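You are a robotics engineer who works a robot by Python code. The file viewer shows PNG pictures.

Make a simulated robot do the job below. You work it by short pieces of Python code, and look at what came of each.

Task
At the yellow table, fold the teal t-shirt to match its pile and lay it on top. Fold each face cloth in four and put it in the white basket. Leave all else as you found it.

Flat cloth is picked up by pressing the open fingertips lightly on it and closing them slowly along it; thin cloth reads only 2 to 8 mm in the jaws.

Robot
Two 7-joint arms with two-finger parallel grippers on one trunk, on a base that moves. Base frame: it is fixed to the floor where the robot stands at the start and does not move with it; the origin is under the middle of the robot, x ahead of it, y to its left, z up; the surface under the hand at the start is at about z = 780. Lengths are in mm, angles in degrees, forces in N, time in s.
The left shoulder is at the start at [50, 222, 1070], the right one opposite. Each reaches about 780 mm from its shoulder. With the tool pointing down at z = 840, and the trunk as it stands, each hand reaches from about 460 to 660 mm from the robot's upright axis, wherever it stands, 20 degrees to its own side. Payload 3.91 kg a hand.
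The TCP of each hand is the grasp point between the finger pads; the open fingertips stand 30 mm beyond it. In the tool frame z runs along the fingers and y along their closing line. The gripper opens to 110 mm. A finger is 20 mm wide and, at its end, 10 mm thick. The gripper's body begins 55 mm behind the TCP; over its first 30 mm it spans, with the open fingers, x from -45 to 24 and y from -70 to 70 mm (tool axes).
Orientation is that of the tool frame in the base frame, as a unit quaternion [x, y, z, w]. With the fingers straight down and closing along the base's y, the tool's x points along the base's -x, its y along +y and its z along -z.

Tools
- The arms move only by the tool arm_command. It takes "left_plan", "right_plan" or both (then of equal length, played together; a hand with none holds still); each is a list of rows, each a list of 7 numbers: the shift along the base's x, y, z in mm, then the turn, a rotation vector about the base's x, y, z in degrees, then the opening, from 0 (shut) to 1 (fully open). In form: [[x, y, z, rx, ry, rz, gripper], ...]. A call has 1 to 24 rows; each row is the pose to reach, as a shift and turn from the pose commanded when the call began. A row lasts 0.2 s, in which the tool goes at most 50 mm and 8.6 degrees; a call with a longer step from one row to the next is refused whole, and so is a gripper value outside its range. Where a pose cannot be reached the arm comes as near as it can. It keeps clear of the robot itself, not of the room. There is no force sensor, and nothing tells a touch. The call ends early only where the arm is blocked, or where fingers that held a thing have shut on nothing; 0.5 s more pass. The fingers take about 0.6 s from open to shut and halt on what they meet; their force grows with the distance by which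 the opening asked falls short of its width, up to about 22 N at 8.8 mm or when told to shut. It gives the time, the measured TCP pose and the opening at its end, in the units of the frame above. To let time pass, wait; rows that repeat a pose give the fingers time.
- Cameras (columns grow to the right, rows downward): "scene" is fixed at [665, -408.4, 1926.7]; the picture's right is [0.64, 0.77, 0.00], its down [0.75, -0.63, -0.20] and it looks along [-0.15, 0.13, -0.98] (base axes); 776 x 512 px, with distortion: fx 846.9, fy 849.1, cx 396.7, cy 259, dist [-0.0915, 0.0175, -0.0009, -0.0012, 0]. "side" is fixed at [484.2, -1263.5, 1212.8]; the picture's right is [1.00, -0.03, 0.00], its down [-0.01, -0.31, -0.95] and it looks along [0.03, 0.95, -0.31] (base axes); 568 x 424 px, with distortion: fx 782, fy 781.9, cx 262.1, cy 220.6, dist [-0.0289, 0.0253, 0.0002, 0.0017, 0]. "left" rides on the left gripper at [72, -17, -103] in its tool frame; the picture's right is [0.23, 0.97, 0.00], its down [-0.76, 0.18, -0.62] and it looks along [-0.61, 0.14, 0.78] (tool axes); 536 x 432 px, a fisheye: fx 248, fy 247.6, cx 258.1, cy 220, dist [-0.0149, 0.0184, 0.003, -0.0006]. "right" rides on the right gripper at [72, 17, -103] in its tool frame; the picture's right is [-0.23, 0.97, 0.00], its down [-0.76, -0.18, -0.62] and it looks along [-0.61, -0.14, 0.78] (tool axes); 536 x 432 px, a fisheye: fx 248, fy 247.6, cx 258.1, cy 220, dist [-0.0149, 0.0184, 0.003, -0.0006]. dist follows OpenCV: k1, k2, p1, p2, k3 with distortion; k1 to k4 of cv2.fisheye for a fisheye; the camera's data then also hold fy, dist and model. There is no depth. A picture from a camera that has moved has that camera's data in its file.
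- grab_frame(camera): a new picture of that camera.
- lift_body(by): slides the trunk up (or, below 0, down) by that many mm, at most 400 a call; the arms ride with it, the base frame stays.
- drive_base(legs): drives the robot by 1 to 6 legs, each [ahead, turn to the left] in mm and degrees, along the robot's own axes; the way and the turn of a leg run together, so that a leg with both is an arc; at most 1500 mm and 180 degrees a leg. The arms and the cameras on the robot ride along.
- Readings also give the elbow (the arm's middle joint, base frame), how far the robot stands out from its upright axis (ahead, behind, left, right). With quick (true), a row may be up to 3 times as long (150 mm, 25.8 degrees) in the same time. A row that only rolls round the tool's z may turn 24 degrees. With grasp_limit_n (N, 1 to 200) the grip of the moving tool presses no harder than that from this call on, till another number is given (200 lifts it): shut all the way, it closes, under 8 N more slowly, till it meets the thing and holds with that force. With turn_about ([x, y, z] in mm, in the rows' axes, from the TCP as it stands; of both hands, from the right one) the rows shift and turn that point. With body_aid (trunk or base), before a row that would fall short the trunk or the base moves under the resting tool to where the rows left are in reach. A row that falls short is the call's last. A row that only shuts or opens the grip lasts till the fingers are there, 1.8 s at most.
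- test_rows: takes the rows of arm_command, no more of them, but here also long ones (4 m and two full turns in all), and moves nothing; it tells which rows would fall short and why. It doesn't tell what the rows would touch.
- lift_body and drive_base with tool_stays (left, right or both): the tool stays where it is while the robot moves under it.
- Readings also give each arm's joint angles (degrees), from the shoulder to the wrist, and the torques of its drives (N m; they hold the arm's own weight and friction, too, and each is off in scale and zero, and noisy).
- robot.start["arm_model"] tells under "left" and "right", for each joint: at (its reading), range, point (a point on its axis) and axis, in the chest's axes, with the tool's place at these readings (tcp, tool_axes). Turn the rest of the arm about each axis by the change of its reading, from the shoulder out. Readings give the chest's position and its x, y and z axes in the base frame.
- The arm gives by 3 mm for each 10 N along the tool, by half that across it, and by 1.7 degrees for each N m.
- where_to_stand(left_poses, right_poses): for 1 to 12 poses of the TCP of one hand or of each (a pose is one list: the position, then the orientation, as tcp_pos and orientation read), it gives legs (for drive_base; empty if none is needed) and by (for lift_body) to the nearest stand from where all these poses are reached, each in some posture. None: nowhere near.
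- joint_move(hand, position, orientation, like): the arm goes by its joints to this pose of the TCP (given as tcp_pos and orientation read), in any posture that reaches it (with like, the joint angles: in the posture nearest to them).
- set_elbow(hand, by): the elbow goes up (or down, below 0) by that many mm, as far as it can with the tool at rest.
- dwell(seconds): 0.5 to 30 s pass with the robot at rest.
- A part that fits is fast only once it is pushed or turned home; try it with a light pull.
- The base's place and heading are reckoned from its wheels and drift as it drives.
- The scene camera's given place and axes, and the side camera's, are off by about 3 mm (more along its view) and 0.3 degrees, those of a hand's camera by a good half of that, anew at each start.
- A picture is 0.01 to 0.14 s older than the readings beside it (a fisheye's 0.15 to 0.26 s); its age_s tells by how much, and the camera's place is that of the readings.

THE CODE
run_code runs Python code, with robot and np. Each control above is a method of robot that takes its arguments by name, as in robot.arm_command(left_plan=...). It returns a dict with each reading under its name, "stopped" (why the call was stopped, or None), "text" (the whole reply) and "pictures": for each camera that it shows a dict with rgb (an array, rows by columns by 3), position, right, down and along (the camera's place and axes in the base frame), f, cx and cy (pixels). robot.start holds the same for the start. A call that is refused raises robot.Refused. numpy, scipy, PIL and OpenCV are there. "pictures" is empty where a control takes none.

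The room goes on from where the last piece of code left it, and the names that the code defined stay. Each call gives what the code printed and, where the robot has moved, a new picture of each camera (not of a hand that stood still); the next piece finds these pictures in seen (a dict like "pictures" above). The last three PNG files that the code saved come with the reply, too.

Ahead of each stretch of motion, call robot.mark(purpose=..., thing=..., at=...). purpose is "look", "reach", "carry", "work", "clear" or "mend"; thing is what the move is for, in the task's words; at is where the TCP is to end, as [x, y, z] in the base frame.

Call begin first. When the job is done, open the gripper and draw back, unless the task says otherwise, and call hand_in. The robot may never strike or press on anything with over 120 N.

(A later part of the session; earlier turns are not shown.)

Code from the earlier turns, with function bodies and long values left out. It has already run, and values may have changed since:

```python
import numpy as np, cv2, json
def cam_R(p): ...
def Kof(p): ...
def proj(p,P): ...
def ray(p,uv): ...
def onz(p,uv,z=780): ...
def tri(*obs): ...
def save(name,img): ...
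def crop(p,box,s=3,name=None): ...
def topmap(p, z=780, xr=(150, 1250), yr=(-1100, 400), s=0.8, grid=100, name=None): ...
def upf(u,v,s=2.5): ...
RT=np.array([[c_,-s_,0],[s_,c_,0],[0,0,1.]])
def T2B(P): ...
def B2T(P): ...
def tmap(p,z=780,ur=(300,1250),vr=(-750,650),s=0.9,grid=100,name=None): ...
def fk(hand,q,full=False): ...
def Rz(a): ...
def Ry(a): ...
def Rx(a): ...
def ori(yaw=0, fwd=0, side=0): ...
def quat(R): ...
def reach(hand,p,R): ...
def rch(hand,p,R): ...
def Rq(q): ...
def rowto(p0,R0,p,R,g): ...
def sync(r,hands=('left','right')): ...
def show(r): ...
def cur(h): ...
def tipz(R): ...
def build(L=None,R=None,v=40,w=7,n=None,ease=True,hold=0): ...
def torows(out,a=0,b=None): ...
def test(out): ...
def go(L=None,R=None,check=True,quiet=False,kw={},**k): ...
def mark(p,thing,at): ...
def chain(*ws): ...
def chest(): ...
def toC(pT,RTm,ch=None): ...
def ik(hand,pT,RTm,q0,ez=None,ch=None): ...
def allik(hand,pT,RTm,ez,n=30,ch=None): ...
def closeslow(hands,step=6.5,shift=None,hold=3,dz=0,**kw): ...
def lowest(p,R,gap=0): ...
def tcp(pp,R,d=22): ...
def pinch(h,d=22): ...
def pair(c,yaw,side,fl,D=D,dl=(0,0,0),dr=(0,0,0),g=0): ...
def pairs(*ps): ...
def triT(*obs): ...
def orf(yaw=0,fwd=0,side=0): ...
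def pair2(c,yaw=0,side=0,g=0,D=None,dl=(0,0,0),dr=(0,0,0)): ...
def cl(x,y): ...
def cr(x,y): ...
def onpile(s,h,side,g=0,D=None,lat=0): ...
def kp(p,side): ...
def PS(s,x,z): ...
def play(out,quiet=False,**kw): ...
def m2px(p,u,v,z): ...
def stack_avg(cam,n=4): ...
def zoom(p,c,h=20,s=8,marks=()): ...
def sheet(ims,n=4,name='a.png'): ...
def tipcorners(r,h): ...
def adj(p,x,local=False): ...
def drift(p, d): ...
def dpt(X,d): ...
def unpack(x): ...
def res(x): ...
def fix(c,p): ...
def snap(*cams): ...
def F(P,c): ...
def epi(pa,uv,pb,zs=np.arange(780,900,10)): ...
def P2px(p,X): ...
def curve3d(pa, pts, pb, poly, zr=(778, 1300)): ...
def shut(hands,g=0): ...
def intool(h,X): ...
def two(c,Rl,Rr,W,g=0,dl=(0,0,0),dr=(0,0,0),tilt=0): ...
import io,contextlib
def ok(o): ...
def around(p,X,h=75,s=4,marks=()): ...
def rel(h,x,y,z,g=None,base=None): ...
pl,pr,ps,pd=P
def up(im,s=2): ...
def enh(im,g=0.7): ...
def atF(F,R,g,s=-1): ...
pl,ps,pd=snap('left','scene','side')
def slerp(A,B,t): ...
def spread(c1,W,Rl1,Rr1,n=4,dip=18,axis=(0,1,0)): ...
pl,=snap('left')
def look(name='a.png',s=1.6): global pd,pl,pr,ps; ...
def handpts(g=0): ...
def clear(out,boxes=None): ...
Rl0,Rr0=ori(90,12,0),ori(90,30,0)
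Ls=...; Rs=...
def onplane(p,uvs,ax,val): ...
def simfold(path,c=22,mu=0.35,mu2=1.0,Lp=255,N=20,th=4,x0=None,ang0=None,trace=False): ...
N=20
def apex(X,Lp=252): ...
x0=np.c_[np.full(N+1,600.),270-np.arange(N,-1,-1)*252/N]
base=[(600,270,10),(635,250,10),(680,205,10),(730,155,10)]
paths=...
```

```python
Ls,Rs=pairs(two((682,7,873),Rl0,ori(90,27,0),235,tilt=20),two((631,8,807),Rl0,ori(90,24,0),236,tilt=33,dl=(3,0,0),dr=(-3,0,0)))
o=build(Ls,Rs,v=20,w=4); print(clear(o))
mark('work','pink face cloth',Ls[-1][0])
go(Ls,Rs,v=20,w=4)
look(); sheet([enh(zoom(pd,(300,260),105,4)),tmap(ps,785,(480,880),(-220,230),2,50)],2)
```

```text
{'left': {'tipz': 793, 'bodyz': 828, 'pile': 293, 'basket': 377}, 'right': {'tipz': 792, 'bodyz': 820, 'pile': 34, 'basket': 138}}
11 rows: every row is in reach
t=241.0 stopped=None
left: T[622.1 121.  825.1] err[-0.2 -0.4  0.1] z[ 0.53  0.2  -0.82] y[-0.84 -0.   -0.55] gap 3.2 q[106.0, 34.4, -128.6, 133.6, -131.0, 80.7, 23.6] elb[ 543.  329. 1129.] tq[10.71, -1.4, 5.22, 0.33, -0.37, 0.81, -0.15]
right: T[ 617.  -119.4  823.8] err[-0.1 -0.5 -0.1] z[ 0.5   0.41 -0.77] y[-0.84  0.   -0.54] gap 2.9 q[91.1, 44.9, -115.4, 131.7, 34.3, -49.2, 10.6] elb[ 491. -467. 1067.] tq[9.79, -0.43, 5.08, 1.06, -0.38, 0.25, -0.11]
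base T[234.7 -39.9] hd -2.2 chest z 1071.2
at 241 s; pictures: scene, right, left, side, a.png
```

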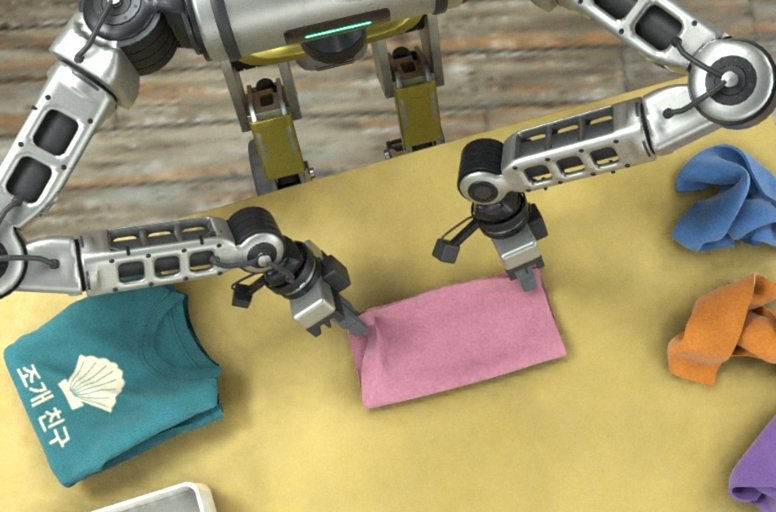

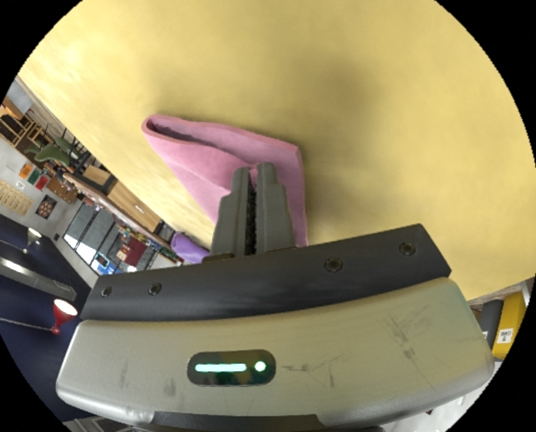

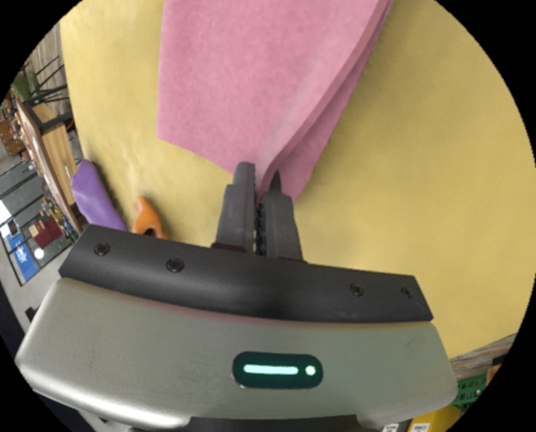

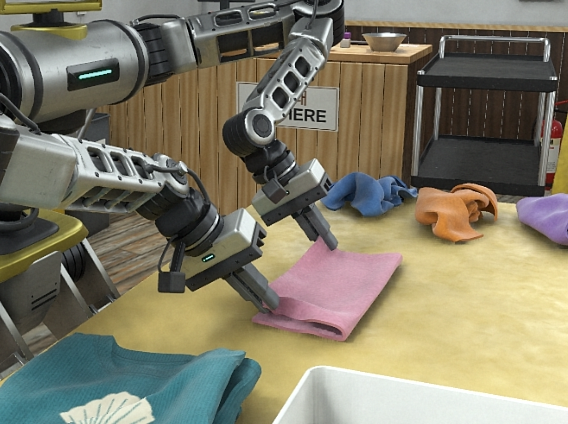

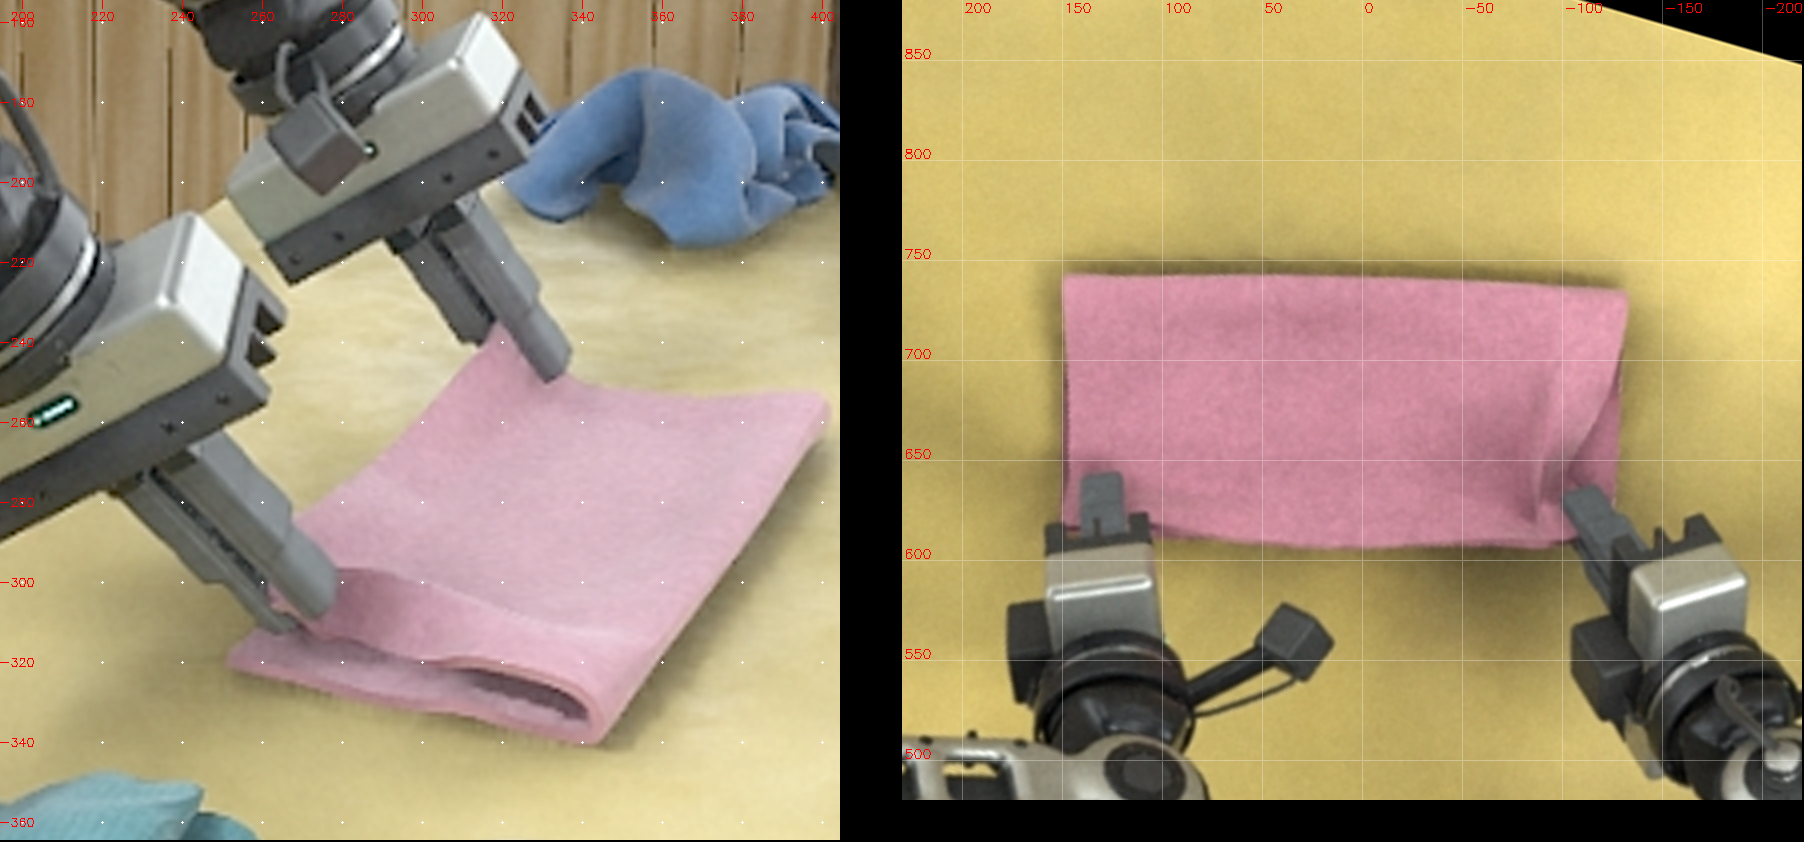

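```python
def Rf(h,lean,fw=10):
    # second fold: closing along v; lean>0: fingers point toward +v
    return Rx(lean)@(ori(0,fw,0) if h=='right' else ori(180,fw,0))
def duo(v,z,lean,g,un=626,uf=724,dv=0,fw=10):
    A,B=Rf('left',lean,fw),Rf('right',lean,fw)
    return (tcp((uf,v+dv,z),A),A,g),(tcp((un,v,z),B),B,g)
print(Rf('left',30)[:,2].round(2),Rf('right',30)[:,2].round(2))
l1=rel('left',0,0,-6,20); r1=rel('right',0,0,-6,20)
l2=rel('left',0,0,-45,26); r2=rel('right',0,0,-45,26)
A,B=slerp(cur('left')[1],Rf('left',-5),.5),slerp(cur('right')[1],Rf('right',-5),.5)
l3=(np.array([680,150,900.]),A,45); r3=(np.array([590,-10,900.]),B,45)
l4,r4=duo(140,835,-5,50)
Ls=[l1,l2,l3,l4]; Rs=[r1,r2,r3,r4]
o=build(Ls,Rs); print(clear(o),ok(o))
L2,R2=pairs(duo(140,792,-5,50),duo(110,840,0,0),duo(20,905,10,0),duo(-105,815,33,0))
o=build(Ls+L2,Rs+R2); print(clear(o)); test(o)
```

```text
[-0.17  0.49 -0.85] [ 0.17  0.49 -0.85]
{'left': {'tipz': 796, 'bodyz': 836, 'pile': 291, 'basket': 388}, 'right': {'tipz': 794, 'bodyz': 828, 'pile': 34, 'basket': 176}} (False, '19 rows: right hand would fall short: row 19 (row 19: joint 2 at its end (1 is at the shoulder); short by 7.0 ')
{'left': {'tipz': 780, 'bodyz': 837, 'pile': 59, 'basket': 113}, 'right': {'tipz': 780, 'bodyz': 828, 'pile': 34, 'basket': 156}}
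29 rows: left hand would fall short: row 23, 24 (row 23: joint 2, 6 at its end (1 is at the shoulder); short by 37.0 mm and 5.0 degrees; no clear posture reaches the last pose from here; it does with the base 300.0 mm ahead and 0.0 to the left and the trunk moved by -150.0; it does with the tool turned by [-27.0, -10.0, -8.0] degrees about the base axes; with body_aid the robot looks for a place from which the rows are in reach)
right hand would fall short: row 14, 15, 16 (row 14: joint 2 at its end (1 is at the shoulder); short by 6.0 mm and 1.0 degrees; another posture of the arm reaches the last pose; with body_aid the robot looks for a place from which the rows are in reach)
at 241 s; pictures: scene, side
```

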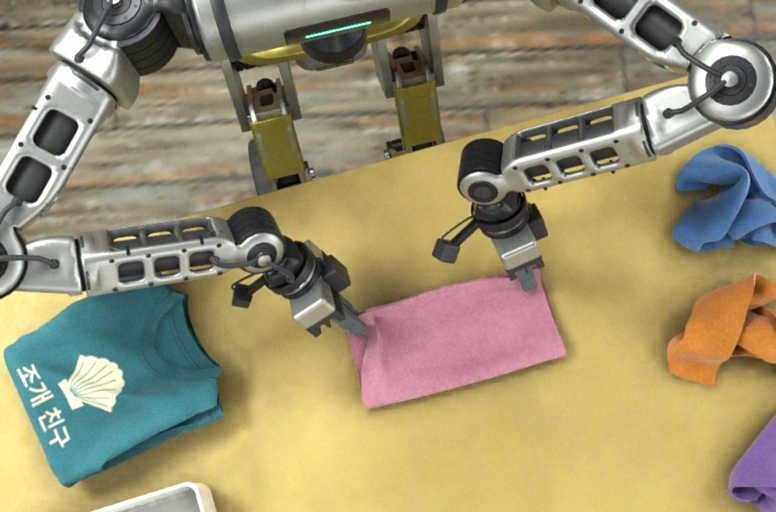

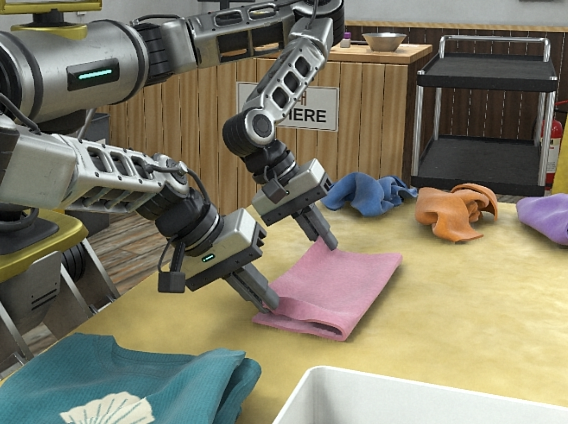

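```python
def ok2(o):
    f=io.StringIO()
    with contextlib.redirect_stdout(f): v=test(o)
    return v,f.getvalue().strip()[:170]
for fw in (4,10):
  for lean in (-5,0):
    for v in (125,135):
        B=Rf('right',lean,fw); print('R',fw,lean,v,ok2(build(R=[r1,r2,r3,(tcp((626,v,825),B),B,50),(tcp((626,v,790),B),B,50)],L=[l1,l2,l3,(l3[0]+[60,100,50],None,None),(None,None,None)])))
for fw in (6,12):
  for lean in (5,12,20):
        A=Rf('left',lean,fw); A0=Rf('left',0,fw); print('L',fw,lean,ok2(build(L=[l1,l2,l3,(tcp((724,135,825),A0),A0,50),(tcp((724,20,900),A0),A0,0),(tcp((724,-105,815),A),A,0)],R=[r1,r2,(r2[0]+[0,-100,120],None,None)]+[(None,None,None)]*3)))
```

```text
R 4 -5 125 (True, '22 rows: every row is in reach')
R 4 -5 135 (False, '22 rows: right hand would fall short: row 20, 21, 22 (row 20: joint 2 at its end (1 is at the shoulder); short by 12.0 mm and 1.0 degrees; no clear posture reaches the la')
R 4 0 125 (True, '22 rows: every row is in reach')
R 4 0 135 (True, '22 rows: every row is in reach')
R 10 -5 125 (True, '22 rows: every row is in reach')
R 10 -5 135 (False, '22 rows: right hand would fall short: row 20, 21, 22 (row 20: joint 2 at its end (1 is at the shoulder); short by 5.0 mm and 1.0 degrees; no clear posture reaches the las')
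R 10 0 125 (True, '22 rows: every row is in reach')
R 10 0 135 (True, '22 rows: every row is in reach')
L 6 5 (True, '26 rows: every row is in reach')
L 6 12 (True, '26 rows: every row is in reach')
L 6 20 (False, '26 rows: left hand would fall short: row 24 (row 24: joint 2 at its end (1 is at the shoulder); short by 5.0 mm and 1.0 degrees; the last pose is in reach with the trunk ')
L 12 5 (True, '26 rows: every row is in reach')
L 12 12 (True, '26 rows: every row is in reach')
L 12 20 (False, '26 rows: left hand would fall short: row 24 (row 24: joint 2 at its end (1 is at the shoulder); short by 21.0 mm and 3.0 degrees; no clear posture reaches the last pose f')
at 241 s; pictures: scene, side
```

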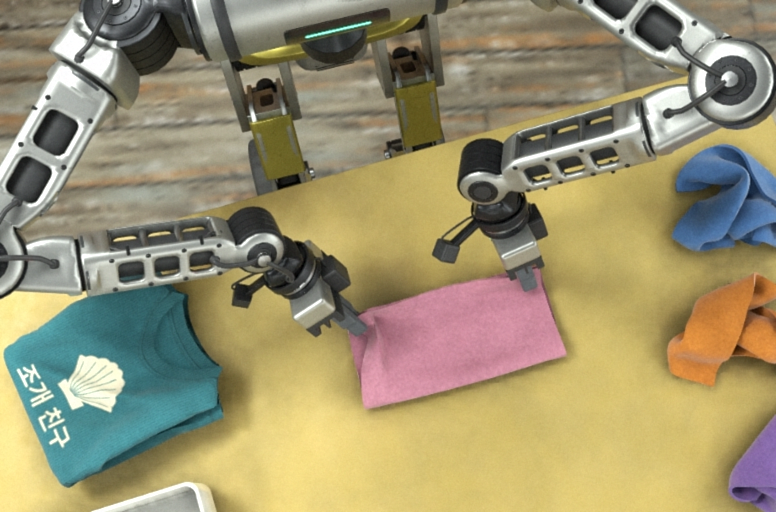

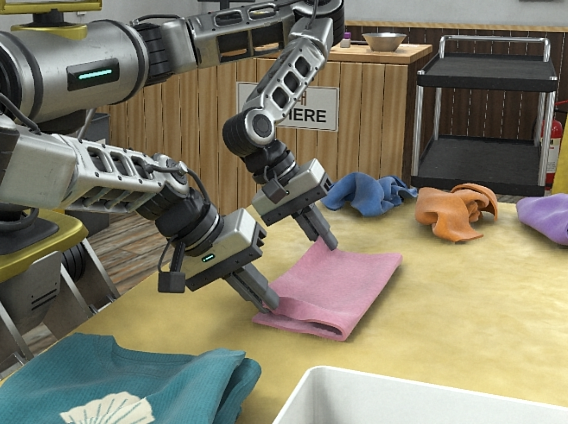

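```python
l4,r4=duo(128,825,-2,48,fw=9)
Ls=[l1,l2,l3,l4]; Rs=[r1,r2,r3,r4]
mark('clear','pink face cloth',l2[0])
go([l1,l2],[r1,r2],v=14,quiet=True)
mark('reach','pink face cloth',l4[0])
go([l3,l4],[r3,r4],v=35,w=7.5)
look(); sheet([enh(zoom(pd,(330,260),105,4)),tmap(ps,785,(480,880),(-220,230),2,50)],2)
```

```text
5 rows: every row is in reach
15 rows: every row is in reach
t=246.0 stopped=None
left: T[727.2 127.9 846.3] err[-0.2 -0.9 -0.4] z[-0.15 -0.03 -0.99] y[-0.   -1.    0.03] gap 47.0 q[98.5, 33.8, -110.7, 81.0, -72.5, 80.5, 44.8] elb[ 550.  323. 1103.] tq[15.43, -0.78, 6.04, -0.83, 0.01, 0.35, -0.17]
right: T[621.9 128.2 846.5] err[-0.7 -0.6 -0.2] z[ 0.15 -0.03 -0.99] y[-0.    1.   -0.04] gap 47.6 q[83.5, -20.1, -90.5, 66.8, 74.8, -90.5, 84.7] elb[ 549. -150. 1040.] tq[11.91, -0.64, 4.96, 0.79, -0.22, 0.13, -0.03]
base T[234.7 -39.9] hd -2.2 chest z 1071.4
at 246 s; pictures: scene, right, left, side, a.png
```

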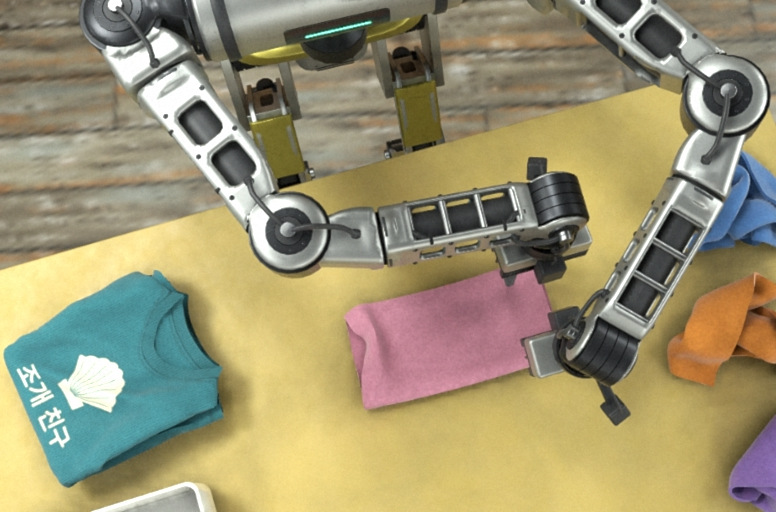

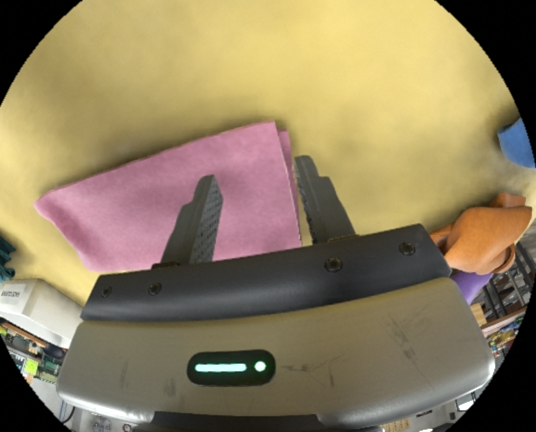

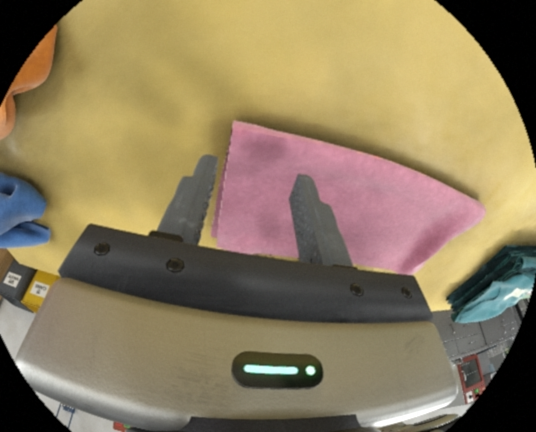

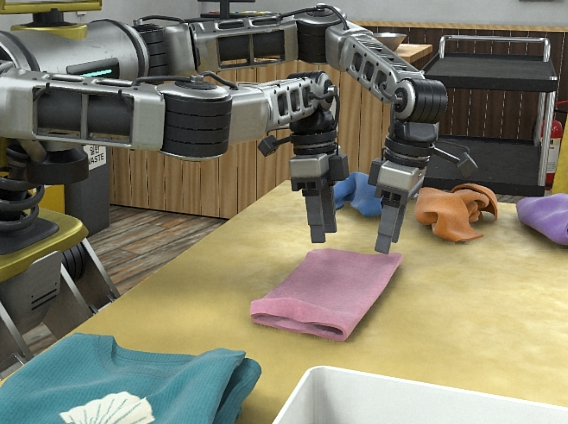

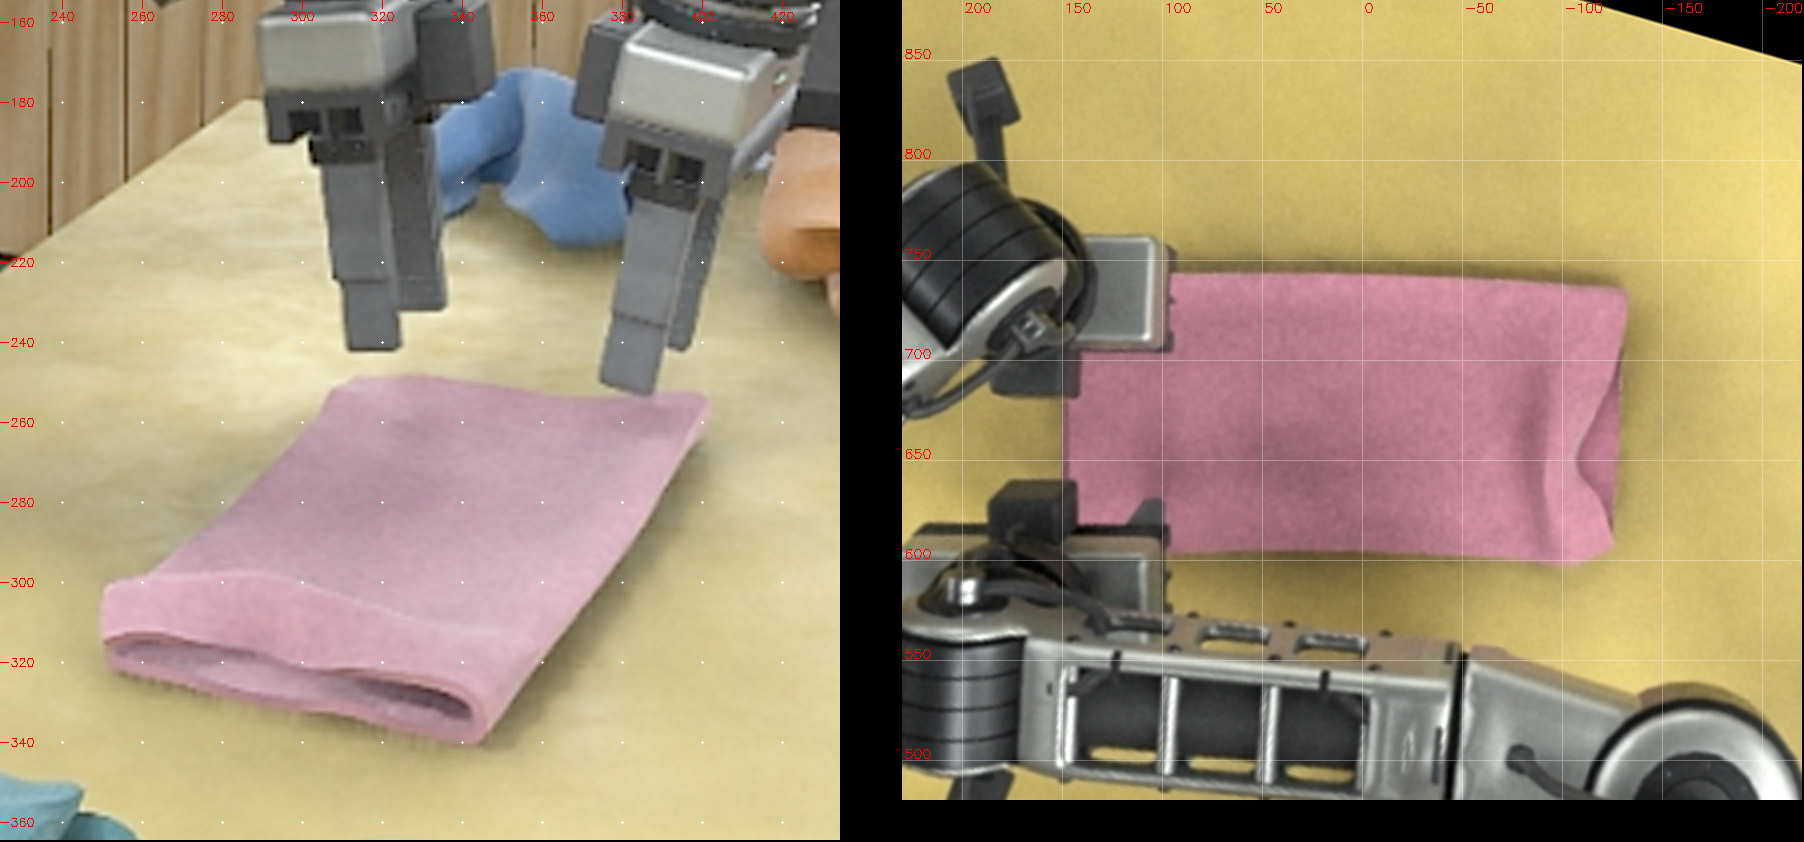

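```python
sheet([tmap(pr,785,(570,770),(60,200),4,20),tmap(pl,790,(570,770),(60,200),4,20)],2)
sheet([enh(zoom(pr,(270,170),70,6)),enh(zoom(pl,(250,170),70,6))],2,'b.png')
```

```text
at 246 s; pictures: a.png, b.png
```

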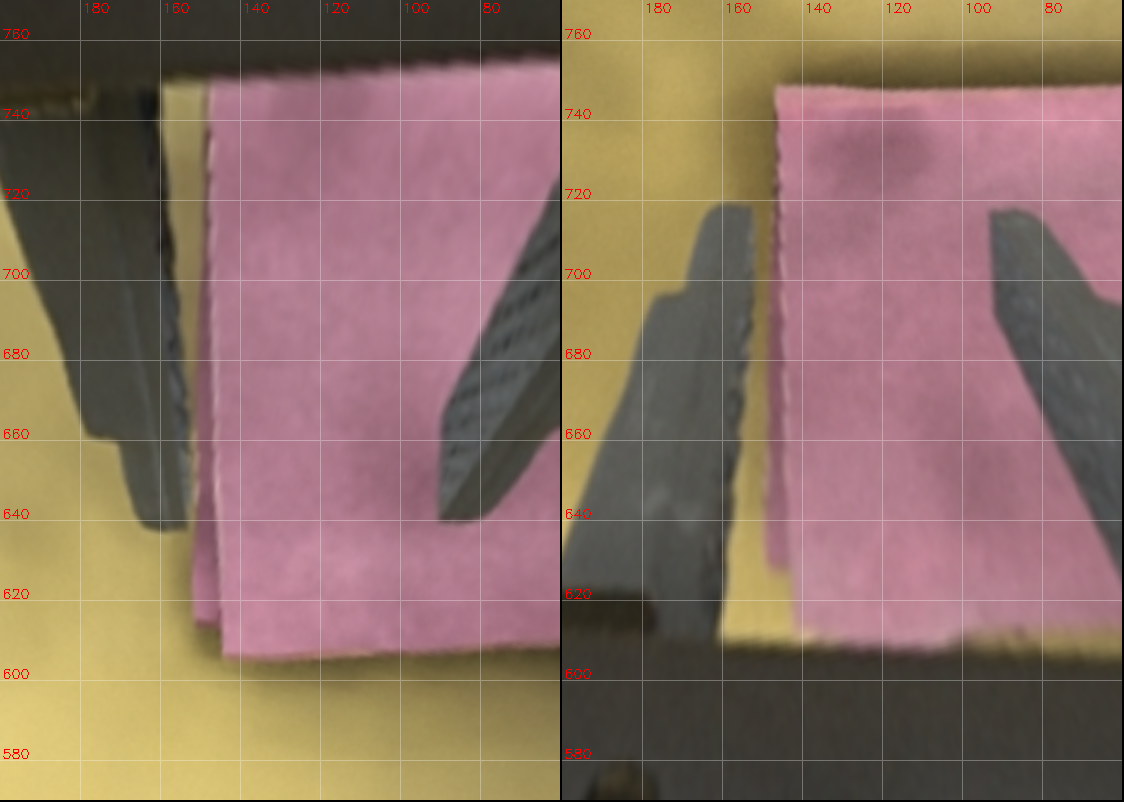

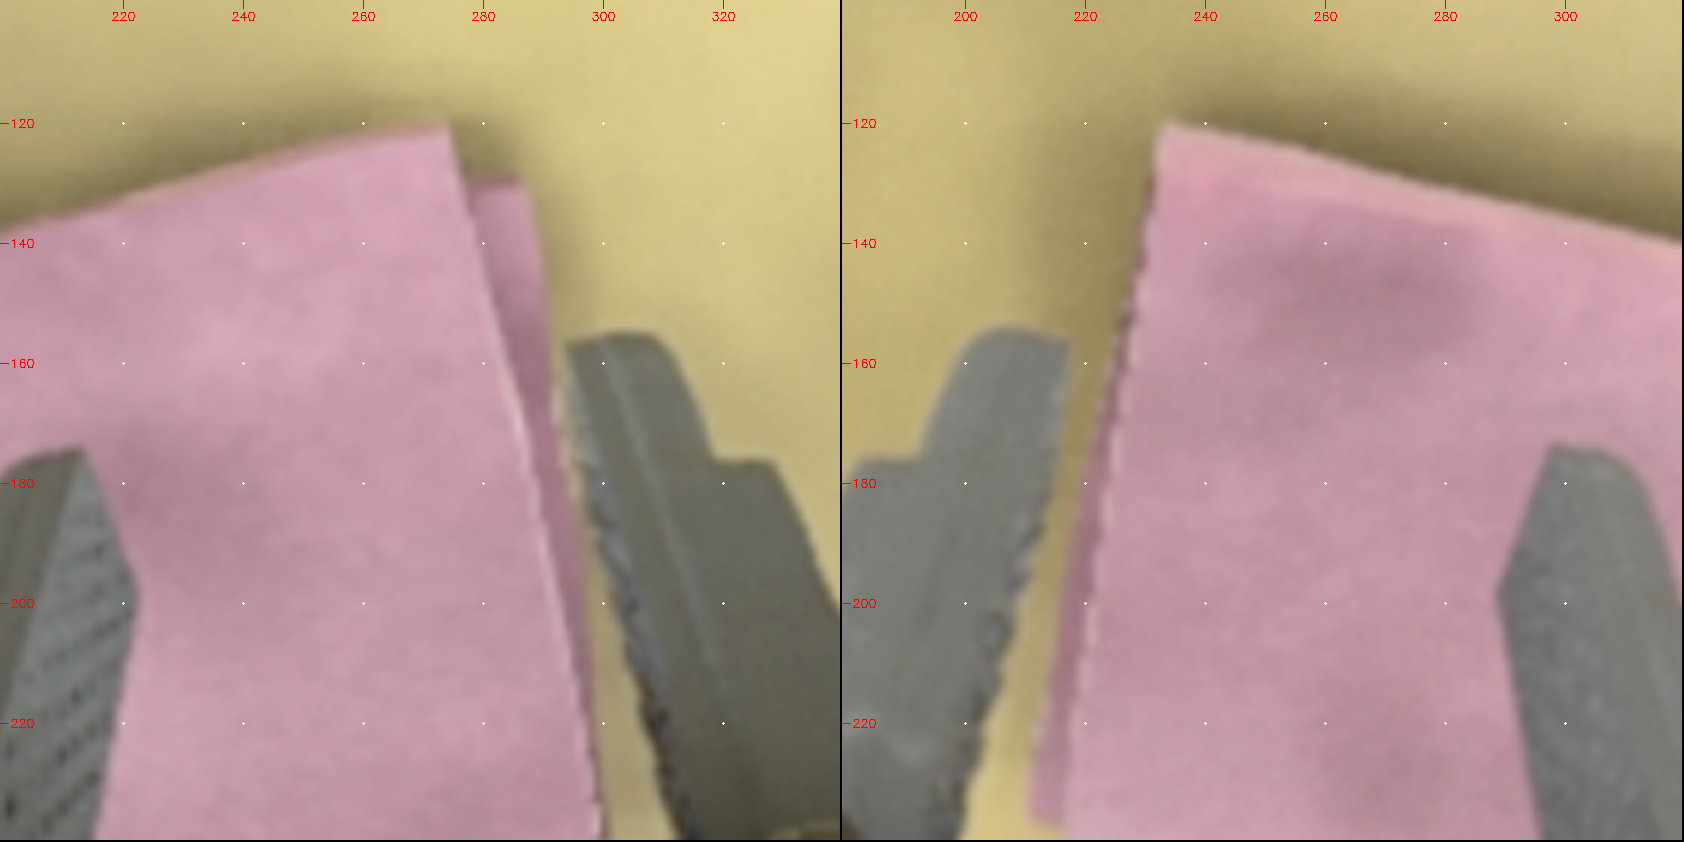

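```python
def attip(X,R,g): return (np.array(X,float)-30*R[:,2],R,g)
A,B=Rf('left',0,9),Rf('right',-3,9)
a,b=attip((723,121,785.5),A,46),attip((629,124,784.7),B,46)
go([a],[b],v=12,quiet=True)
closeslow(['left','right'],hold=0)
look(); sheet([enh(zoom(pr,(260,170),70,5)),enh(zoom(pl,(255,170),70,5))],2,'b.png'); save('a.png',enh(zoom(pd,(340,260),75,6)))
```

```text
5 rows: every row is in reach
t=250.8 stopped=None
left: T[727.8 120.3 818.9] err[ 0.1 -0.7  3.8] z[-0.16 -0.   -0.99] y[-0. -1.  0.] gap 10.4 q[95.5, 31.1, -111.7, 78.9, -74.4, 78.7, 45.7] elb[ 558.  311. 1090.] tq[12.07, -0.97, 4.19, -0.73, -0.37, 0.07, -0.15]
right: T[624.  125.3 816.1] err[-0.3 -0.2  1.8] z[ 0.16 -0.06 -0.99] y[-0.    1.   -0.06] gap 8.7 q[81.1, -20.8, -94.3, 64.8, 73.6, -87.8, 84.2] elb[ 546. -147. 1028.] tq[10.27, -1.74, 4.29, 0.85, 0.06, 0.32, -0.07]
base T[234.7 -39.9] hd -2.2 chest z 1071.4
at 251 s; pictures: scene, right, left, side, b.png, a.png
```

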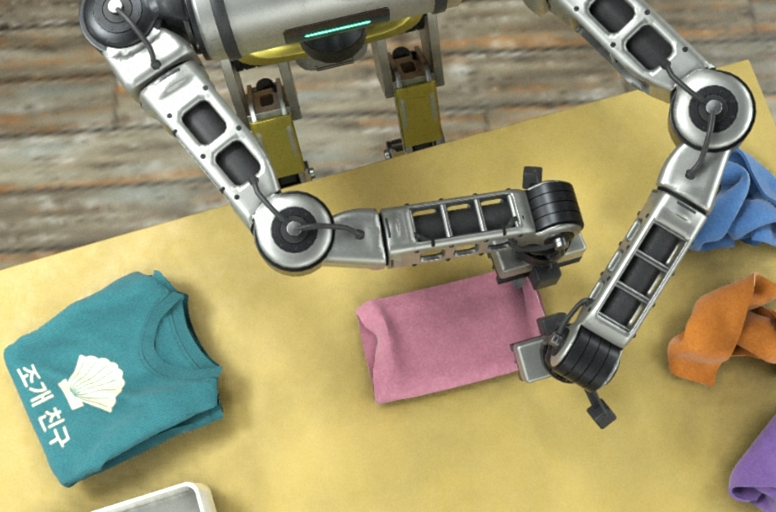

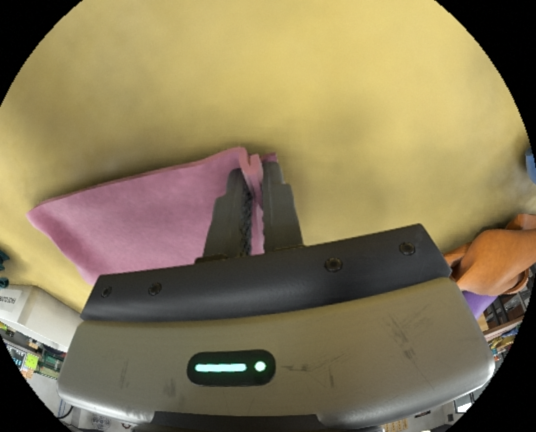

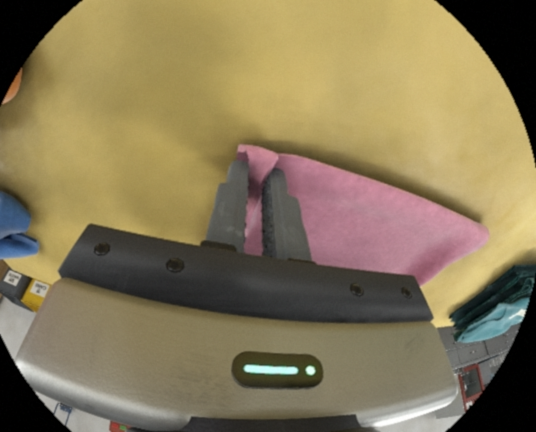

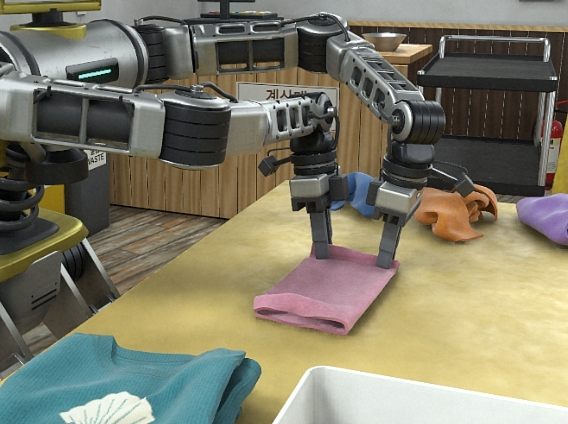

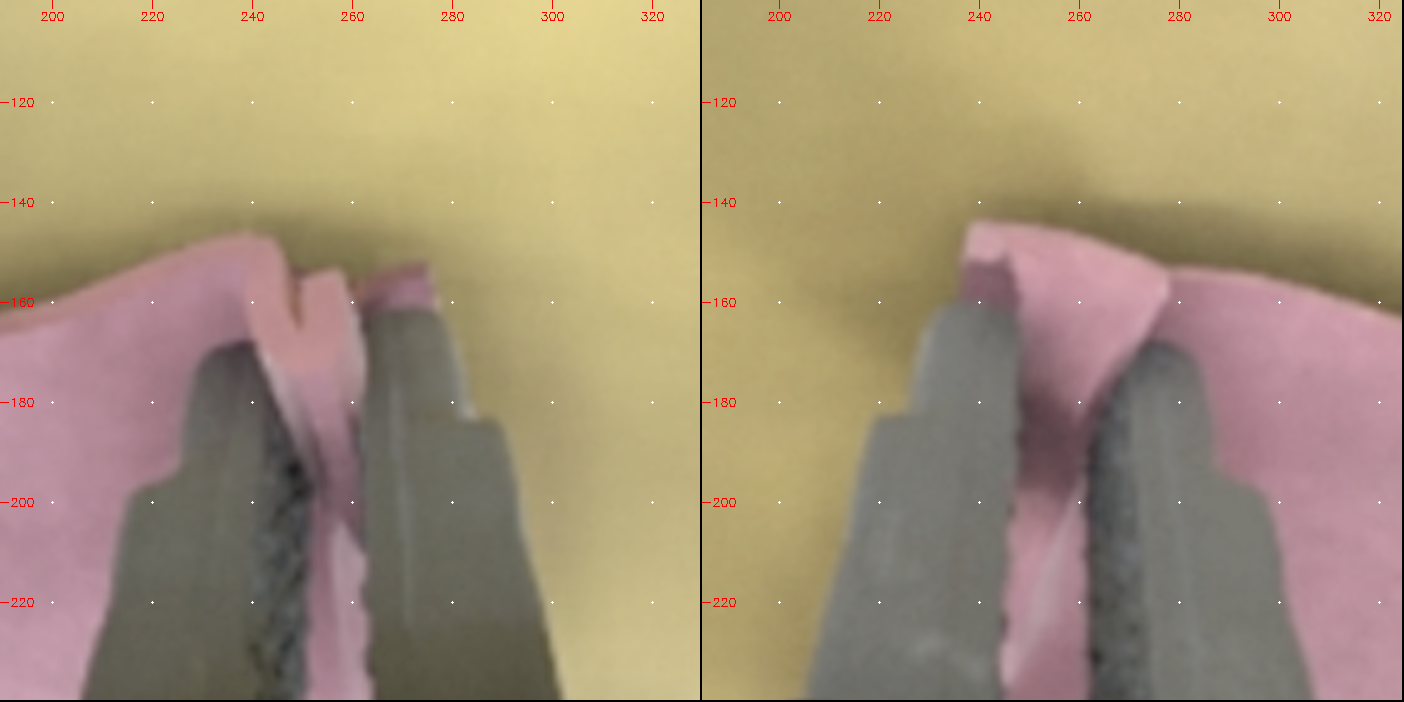

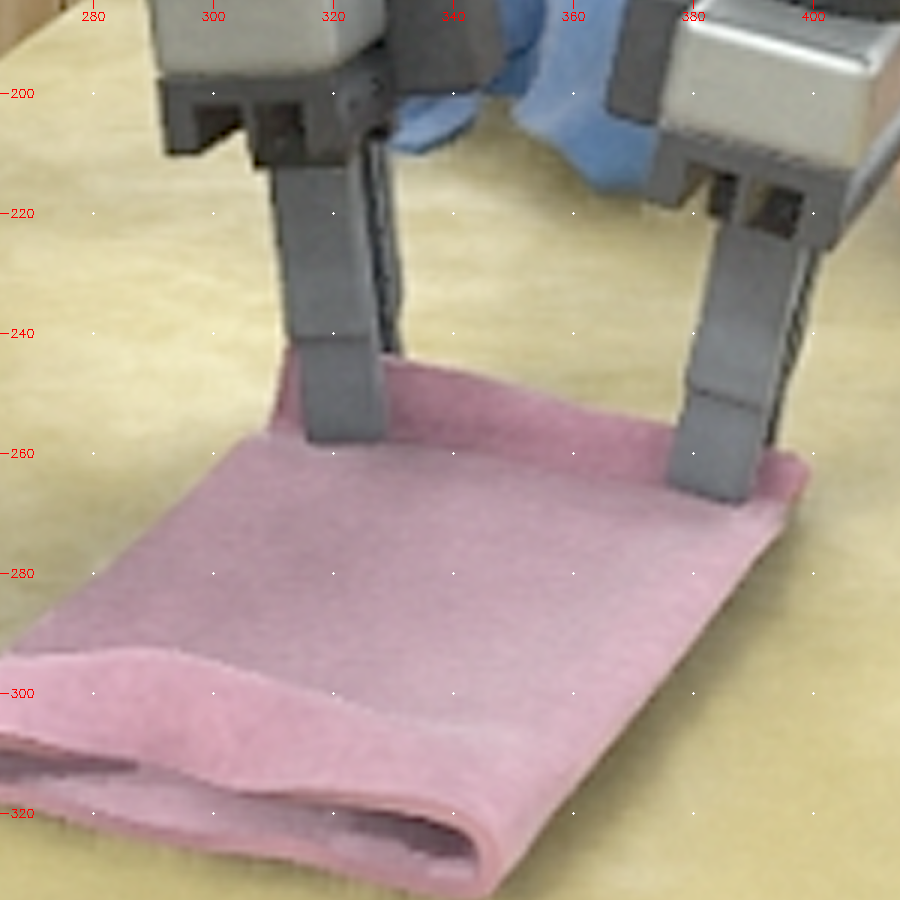

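```python
print(onplane(pr,[(275,153)],2,784))
A,B=Rf('left',0,9),Rf('right',0,9)
a,b=attip((723,105,825),A,0),attip((629,108,825),B,0)
mark('work','pink face cloth',a[0])
go([a],[b],v=12)
look(); sheet([enh(zoom(pr,(250,170),70,5)),enh(zoom(pl,(265,170),70,5))],2,'b.png'); save('a.png',enh(zoom(pd,(330,260),85,6)))
```

```text
[[615.21036201 138.73889994 784.        ]]
6 rows: every row is in reach
t=252.5 stopped=None
left: T[727.7 105.2 855. ] err[-0.   0.2  0.4] z[-0.16 -0.   -0.99] y[-0. -1.  0.] gap 8.7 q[99.8, 29.5, -111.3, 79.4, -71.2, 81.8, 47.4] elb[ 559.  303. 1110.] tq[15.2, -1.36, 6.34, -1.46, -0.01, 0.33, -0.2]
right: T[624.2 107.9 855. ] err[-0.2 -0.1  0.4] z[ 0.15 -0.01 -0.99] y[ 0.    1.   -0.01] gap 8.4 q[84.2, -14.6, -89.6, 74.2, 75.2, -90.1, 86.9] elb[ 558. -178. 1043.] tq[11.81, -1.56, 5.52, 0.57, 0.1, 0.12, -0.11]
base T[234.7 -39.9] hd -2.2 chest z 1071.7
at 252 s; pictures: scene, right, left, side, b.png, a.png
```

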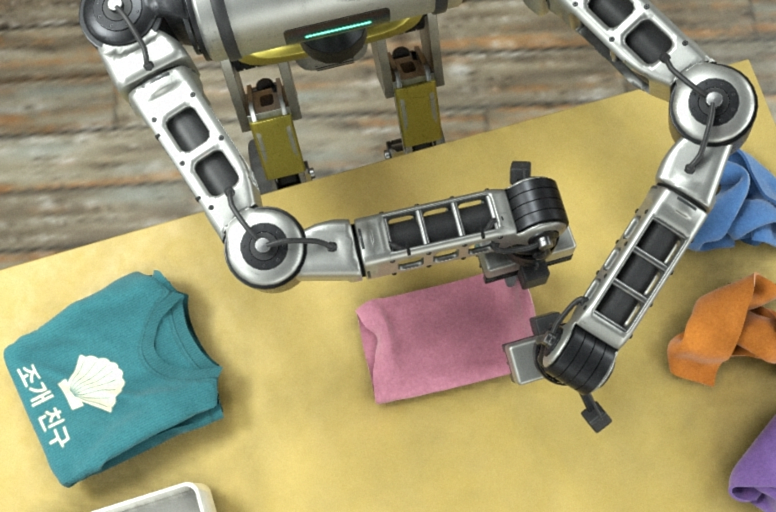

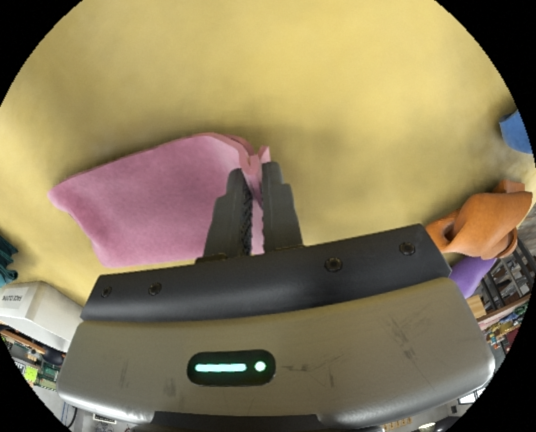

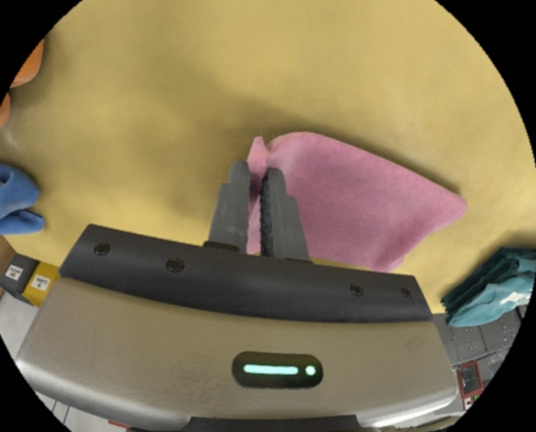

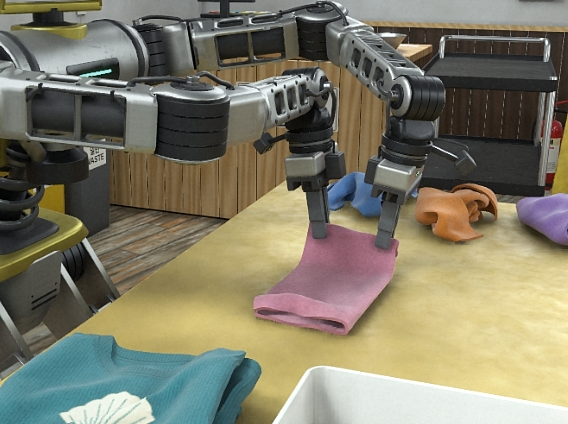

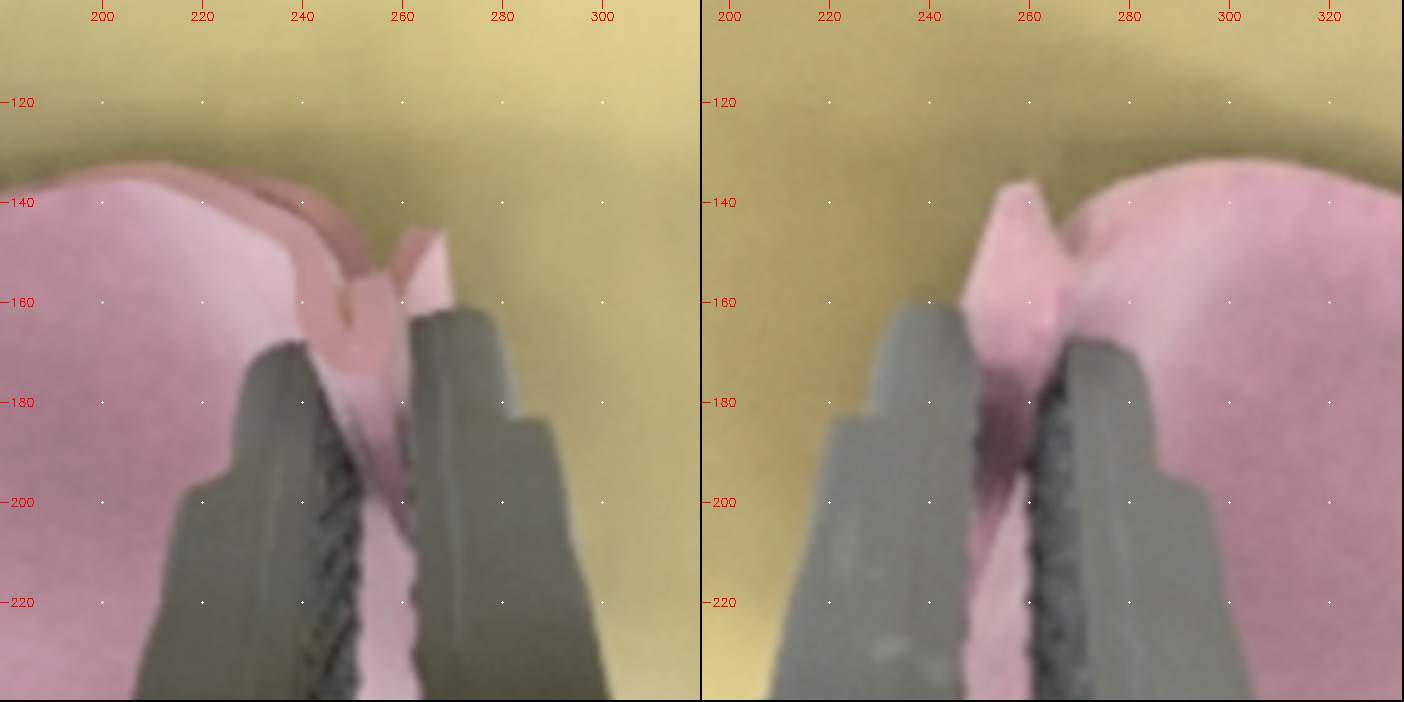

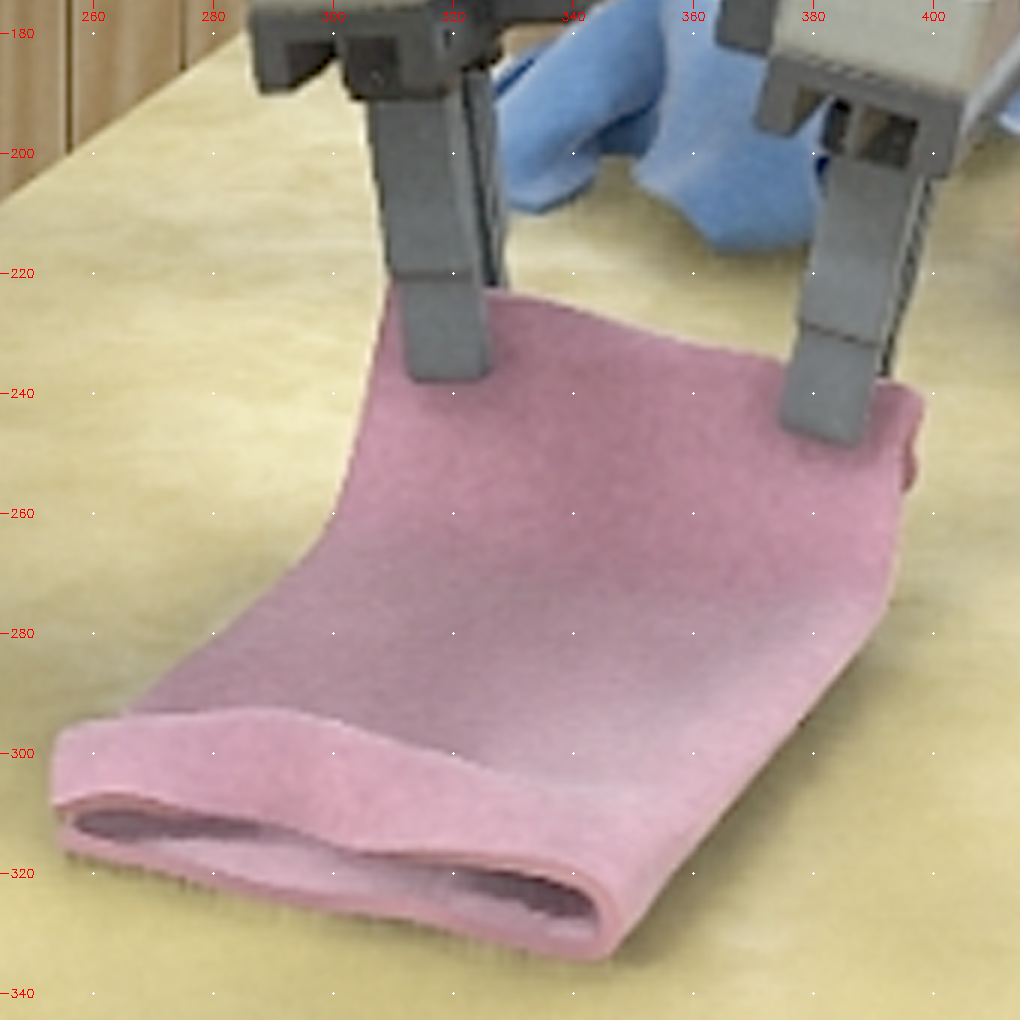

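```python
print(onplane(ps,[(358,306),(376,403)],2,790).round(0))
Lp=237; x0=np.c_[-111+np.arange(N+1)*Lp/N,np.full(N+1,4.)]
for c,mu in [(22,.3),(30,.3),(30,.15)]:
    X1=simfold([(126,4,-70),(122,14,-20),(107,53,0)],c=c,mu=mu,x0=x0,Lp=Lp,th=8)
    for k,pth in {'a':[(107,53,0),(75,95,0),(30,130,5),(-20,90,15),(-70,35,25)],'b':[(107,53,0),(65,95,0),(20,112,8),(-28,82,15),(-70,35,25)],'c':[(107,53,0),(55,90,0),(10,95,8),(-35,70,15),(-70,35,25)]}.items():
        X=simfold(pth,c=c,mu=mu,x0=X1,Lp=Lp,th=8); print(c,mu,k,'edge',X1[0,0].round(),'->',X[0,0].round(),'apex s',apex(X,Lp),'u',X[:,0].max().round(),'top h',X[11:,1].round(0).tolist())
```

```text
[[ 600. -103.  790.]
 [ 732. -116.  790.]]
22 0.3 a edge -107.0 -> -107.0 apex s 131 u 20.0 top h [12.0, 22.0, 23.0, 19.0, 15.0, 12.0, 12.0, 17.0, 25.0, 35.0]
22 0.3 b edge -107.0 -> -108.0 apex s 131 u 19.0 top h [12.0, 22.0, 23.0, 19.0, 15.0, 12.0, 12.0, 17.0, 25.0, 35.0]
22 0.3 c edge -107.0 -> -108.0 apex s 131 u 19.0 top h [12.0, 22.0, 23.0, 19.0, 15.0, 12.0, 12.0, 17.0, 25.0, 35.0]
30 0.3 a edge -106.0 -> -108.0 apex s 134 u 19.0 top h [13.0, 24.0, 29.0, 28.0, 24.0, 21.0, 19.0, 21.0, 26.0, 35.0]
30 0.3 b edge -106.0 -> -109.0 apex s 134 u 19.0 top h [12.0, 24.0, 29.0, 28.0, 24.0, 21.0, 19.0, 21.0, 26.0, 35.0]
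30 0.3 c edge -106.0 -> -109.0 apex s 134 u 19.0 top h [12.0, 23.0, 29.0, 28.0, 24.0, 21.0, 19.0, 21.0, 26.0, 35.0]
30 0.15 a edge -104.0 -> -113.0 apex s 137 u 16.0 top h [10.0, 22.0, 29.0, 29.0, 26.0, 22.0, 20.0, 21.0, 26.0, 35.0]
30 0.15 b edge -104.0 -> -113.0 apex s 137 u 16.0 top h [10.0, 22.0, 29.0, 29.0, 26.0, 22.0, 20.0, 21.0, 26.0, 35.0]
30 0.15 c edge -104.0 -> -113.0 apex s 137 u 16.0 top h [10.0, 22.0, 29.0, 29.0, 26.0, 22.0, 20.0, 21.0, 26.0, 35.0]
at 252 s; pictures: none, as the robot has not moved
```

```python
def duo2(v,h,ll,lr,g=0,un=628,uf=722,dv=-3,fw=9):
    A,B=Rf('left',ll,fw),Rf('right',lr,fw)
    return (tcp((uf,v+dv,780+h),A),A,g),(tcp((un,v,780+h),B),B,g)
Ls,Rs=pairs(duo2(65,92,2,2),duo2(18,108,8,10,un=626,uf=720),duo2(-30,82,14,20,un=624,uf=717,dv=-4),duo2(-68,40,18,28,un=622,uf=714,dv=-6))
o=build(Ls,Rs,v=20,w=4); print(clear(o))
mark('work','pink face cloth',Ls[-1][0])
go(Ls,Rs,v=20,w=4)
look(); sheet([enh(zoom(pd,(310,280),75,6)),tmap(ps,795,(520,840),(-200,120),2.8,50)],2)
```

```text
{'left': {'tipz': 808, 'bodyz': 867, 'pile': 120, 'basket': 172}, 'right': {'tipz': 807, 'bodyz': 851, 'pile': 105, 'basket': 193}}
13 rows: every row is in reach
t=255.5 stopped=None
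left: T[717.  -80.8 841.1] err[-0.4 -0.1  0.4] z[-0.15  0.31 -0.94] y[ 0.   -0.95 -0.31] gap 8.4 q[93.6, -14.5, -114.2, 41.9, -71.4, 96.3, 56.6] elb[ 570.   81. 1081.] tq[15.93, 0.39, 3.96, -1.16, -0.07, 0.58, -0.11]
right: T[618.3 -78.  839.6] err[-0.3  0.2  0.4] z[ 0.15  0.46 -0.87] y[-0.    0.88  0.47] gap 7.8 q[69.6, 38.4, -80.4, 118.0, 72.4, -65.5, 78.1] elb[ 500. -439.  988.] tq[11.48, 0.28, 5.71, 1.39, 0.07, 0.48, -0.02]
base T[234.7 -39.9] hd -2.2 chest z 1070.7
at 255 s; pictures: scene, right, left, side, a.png
```

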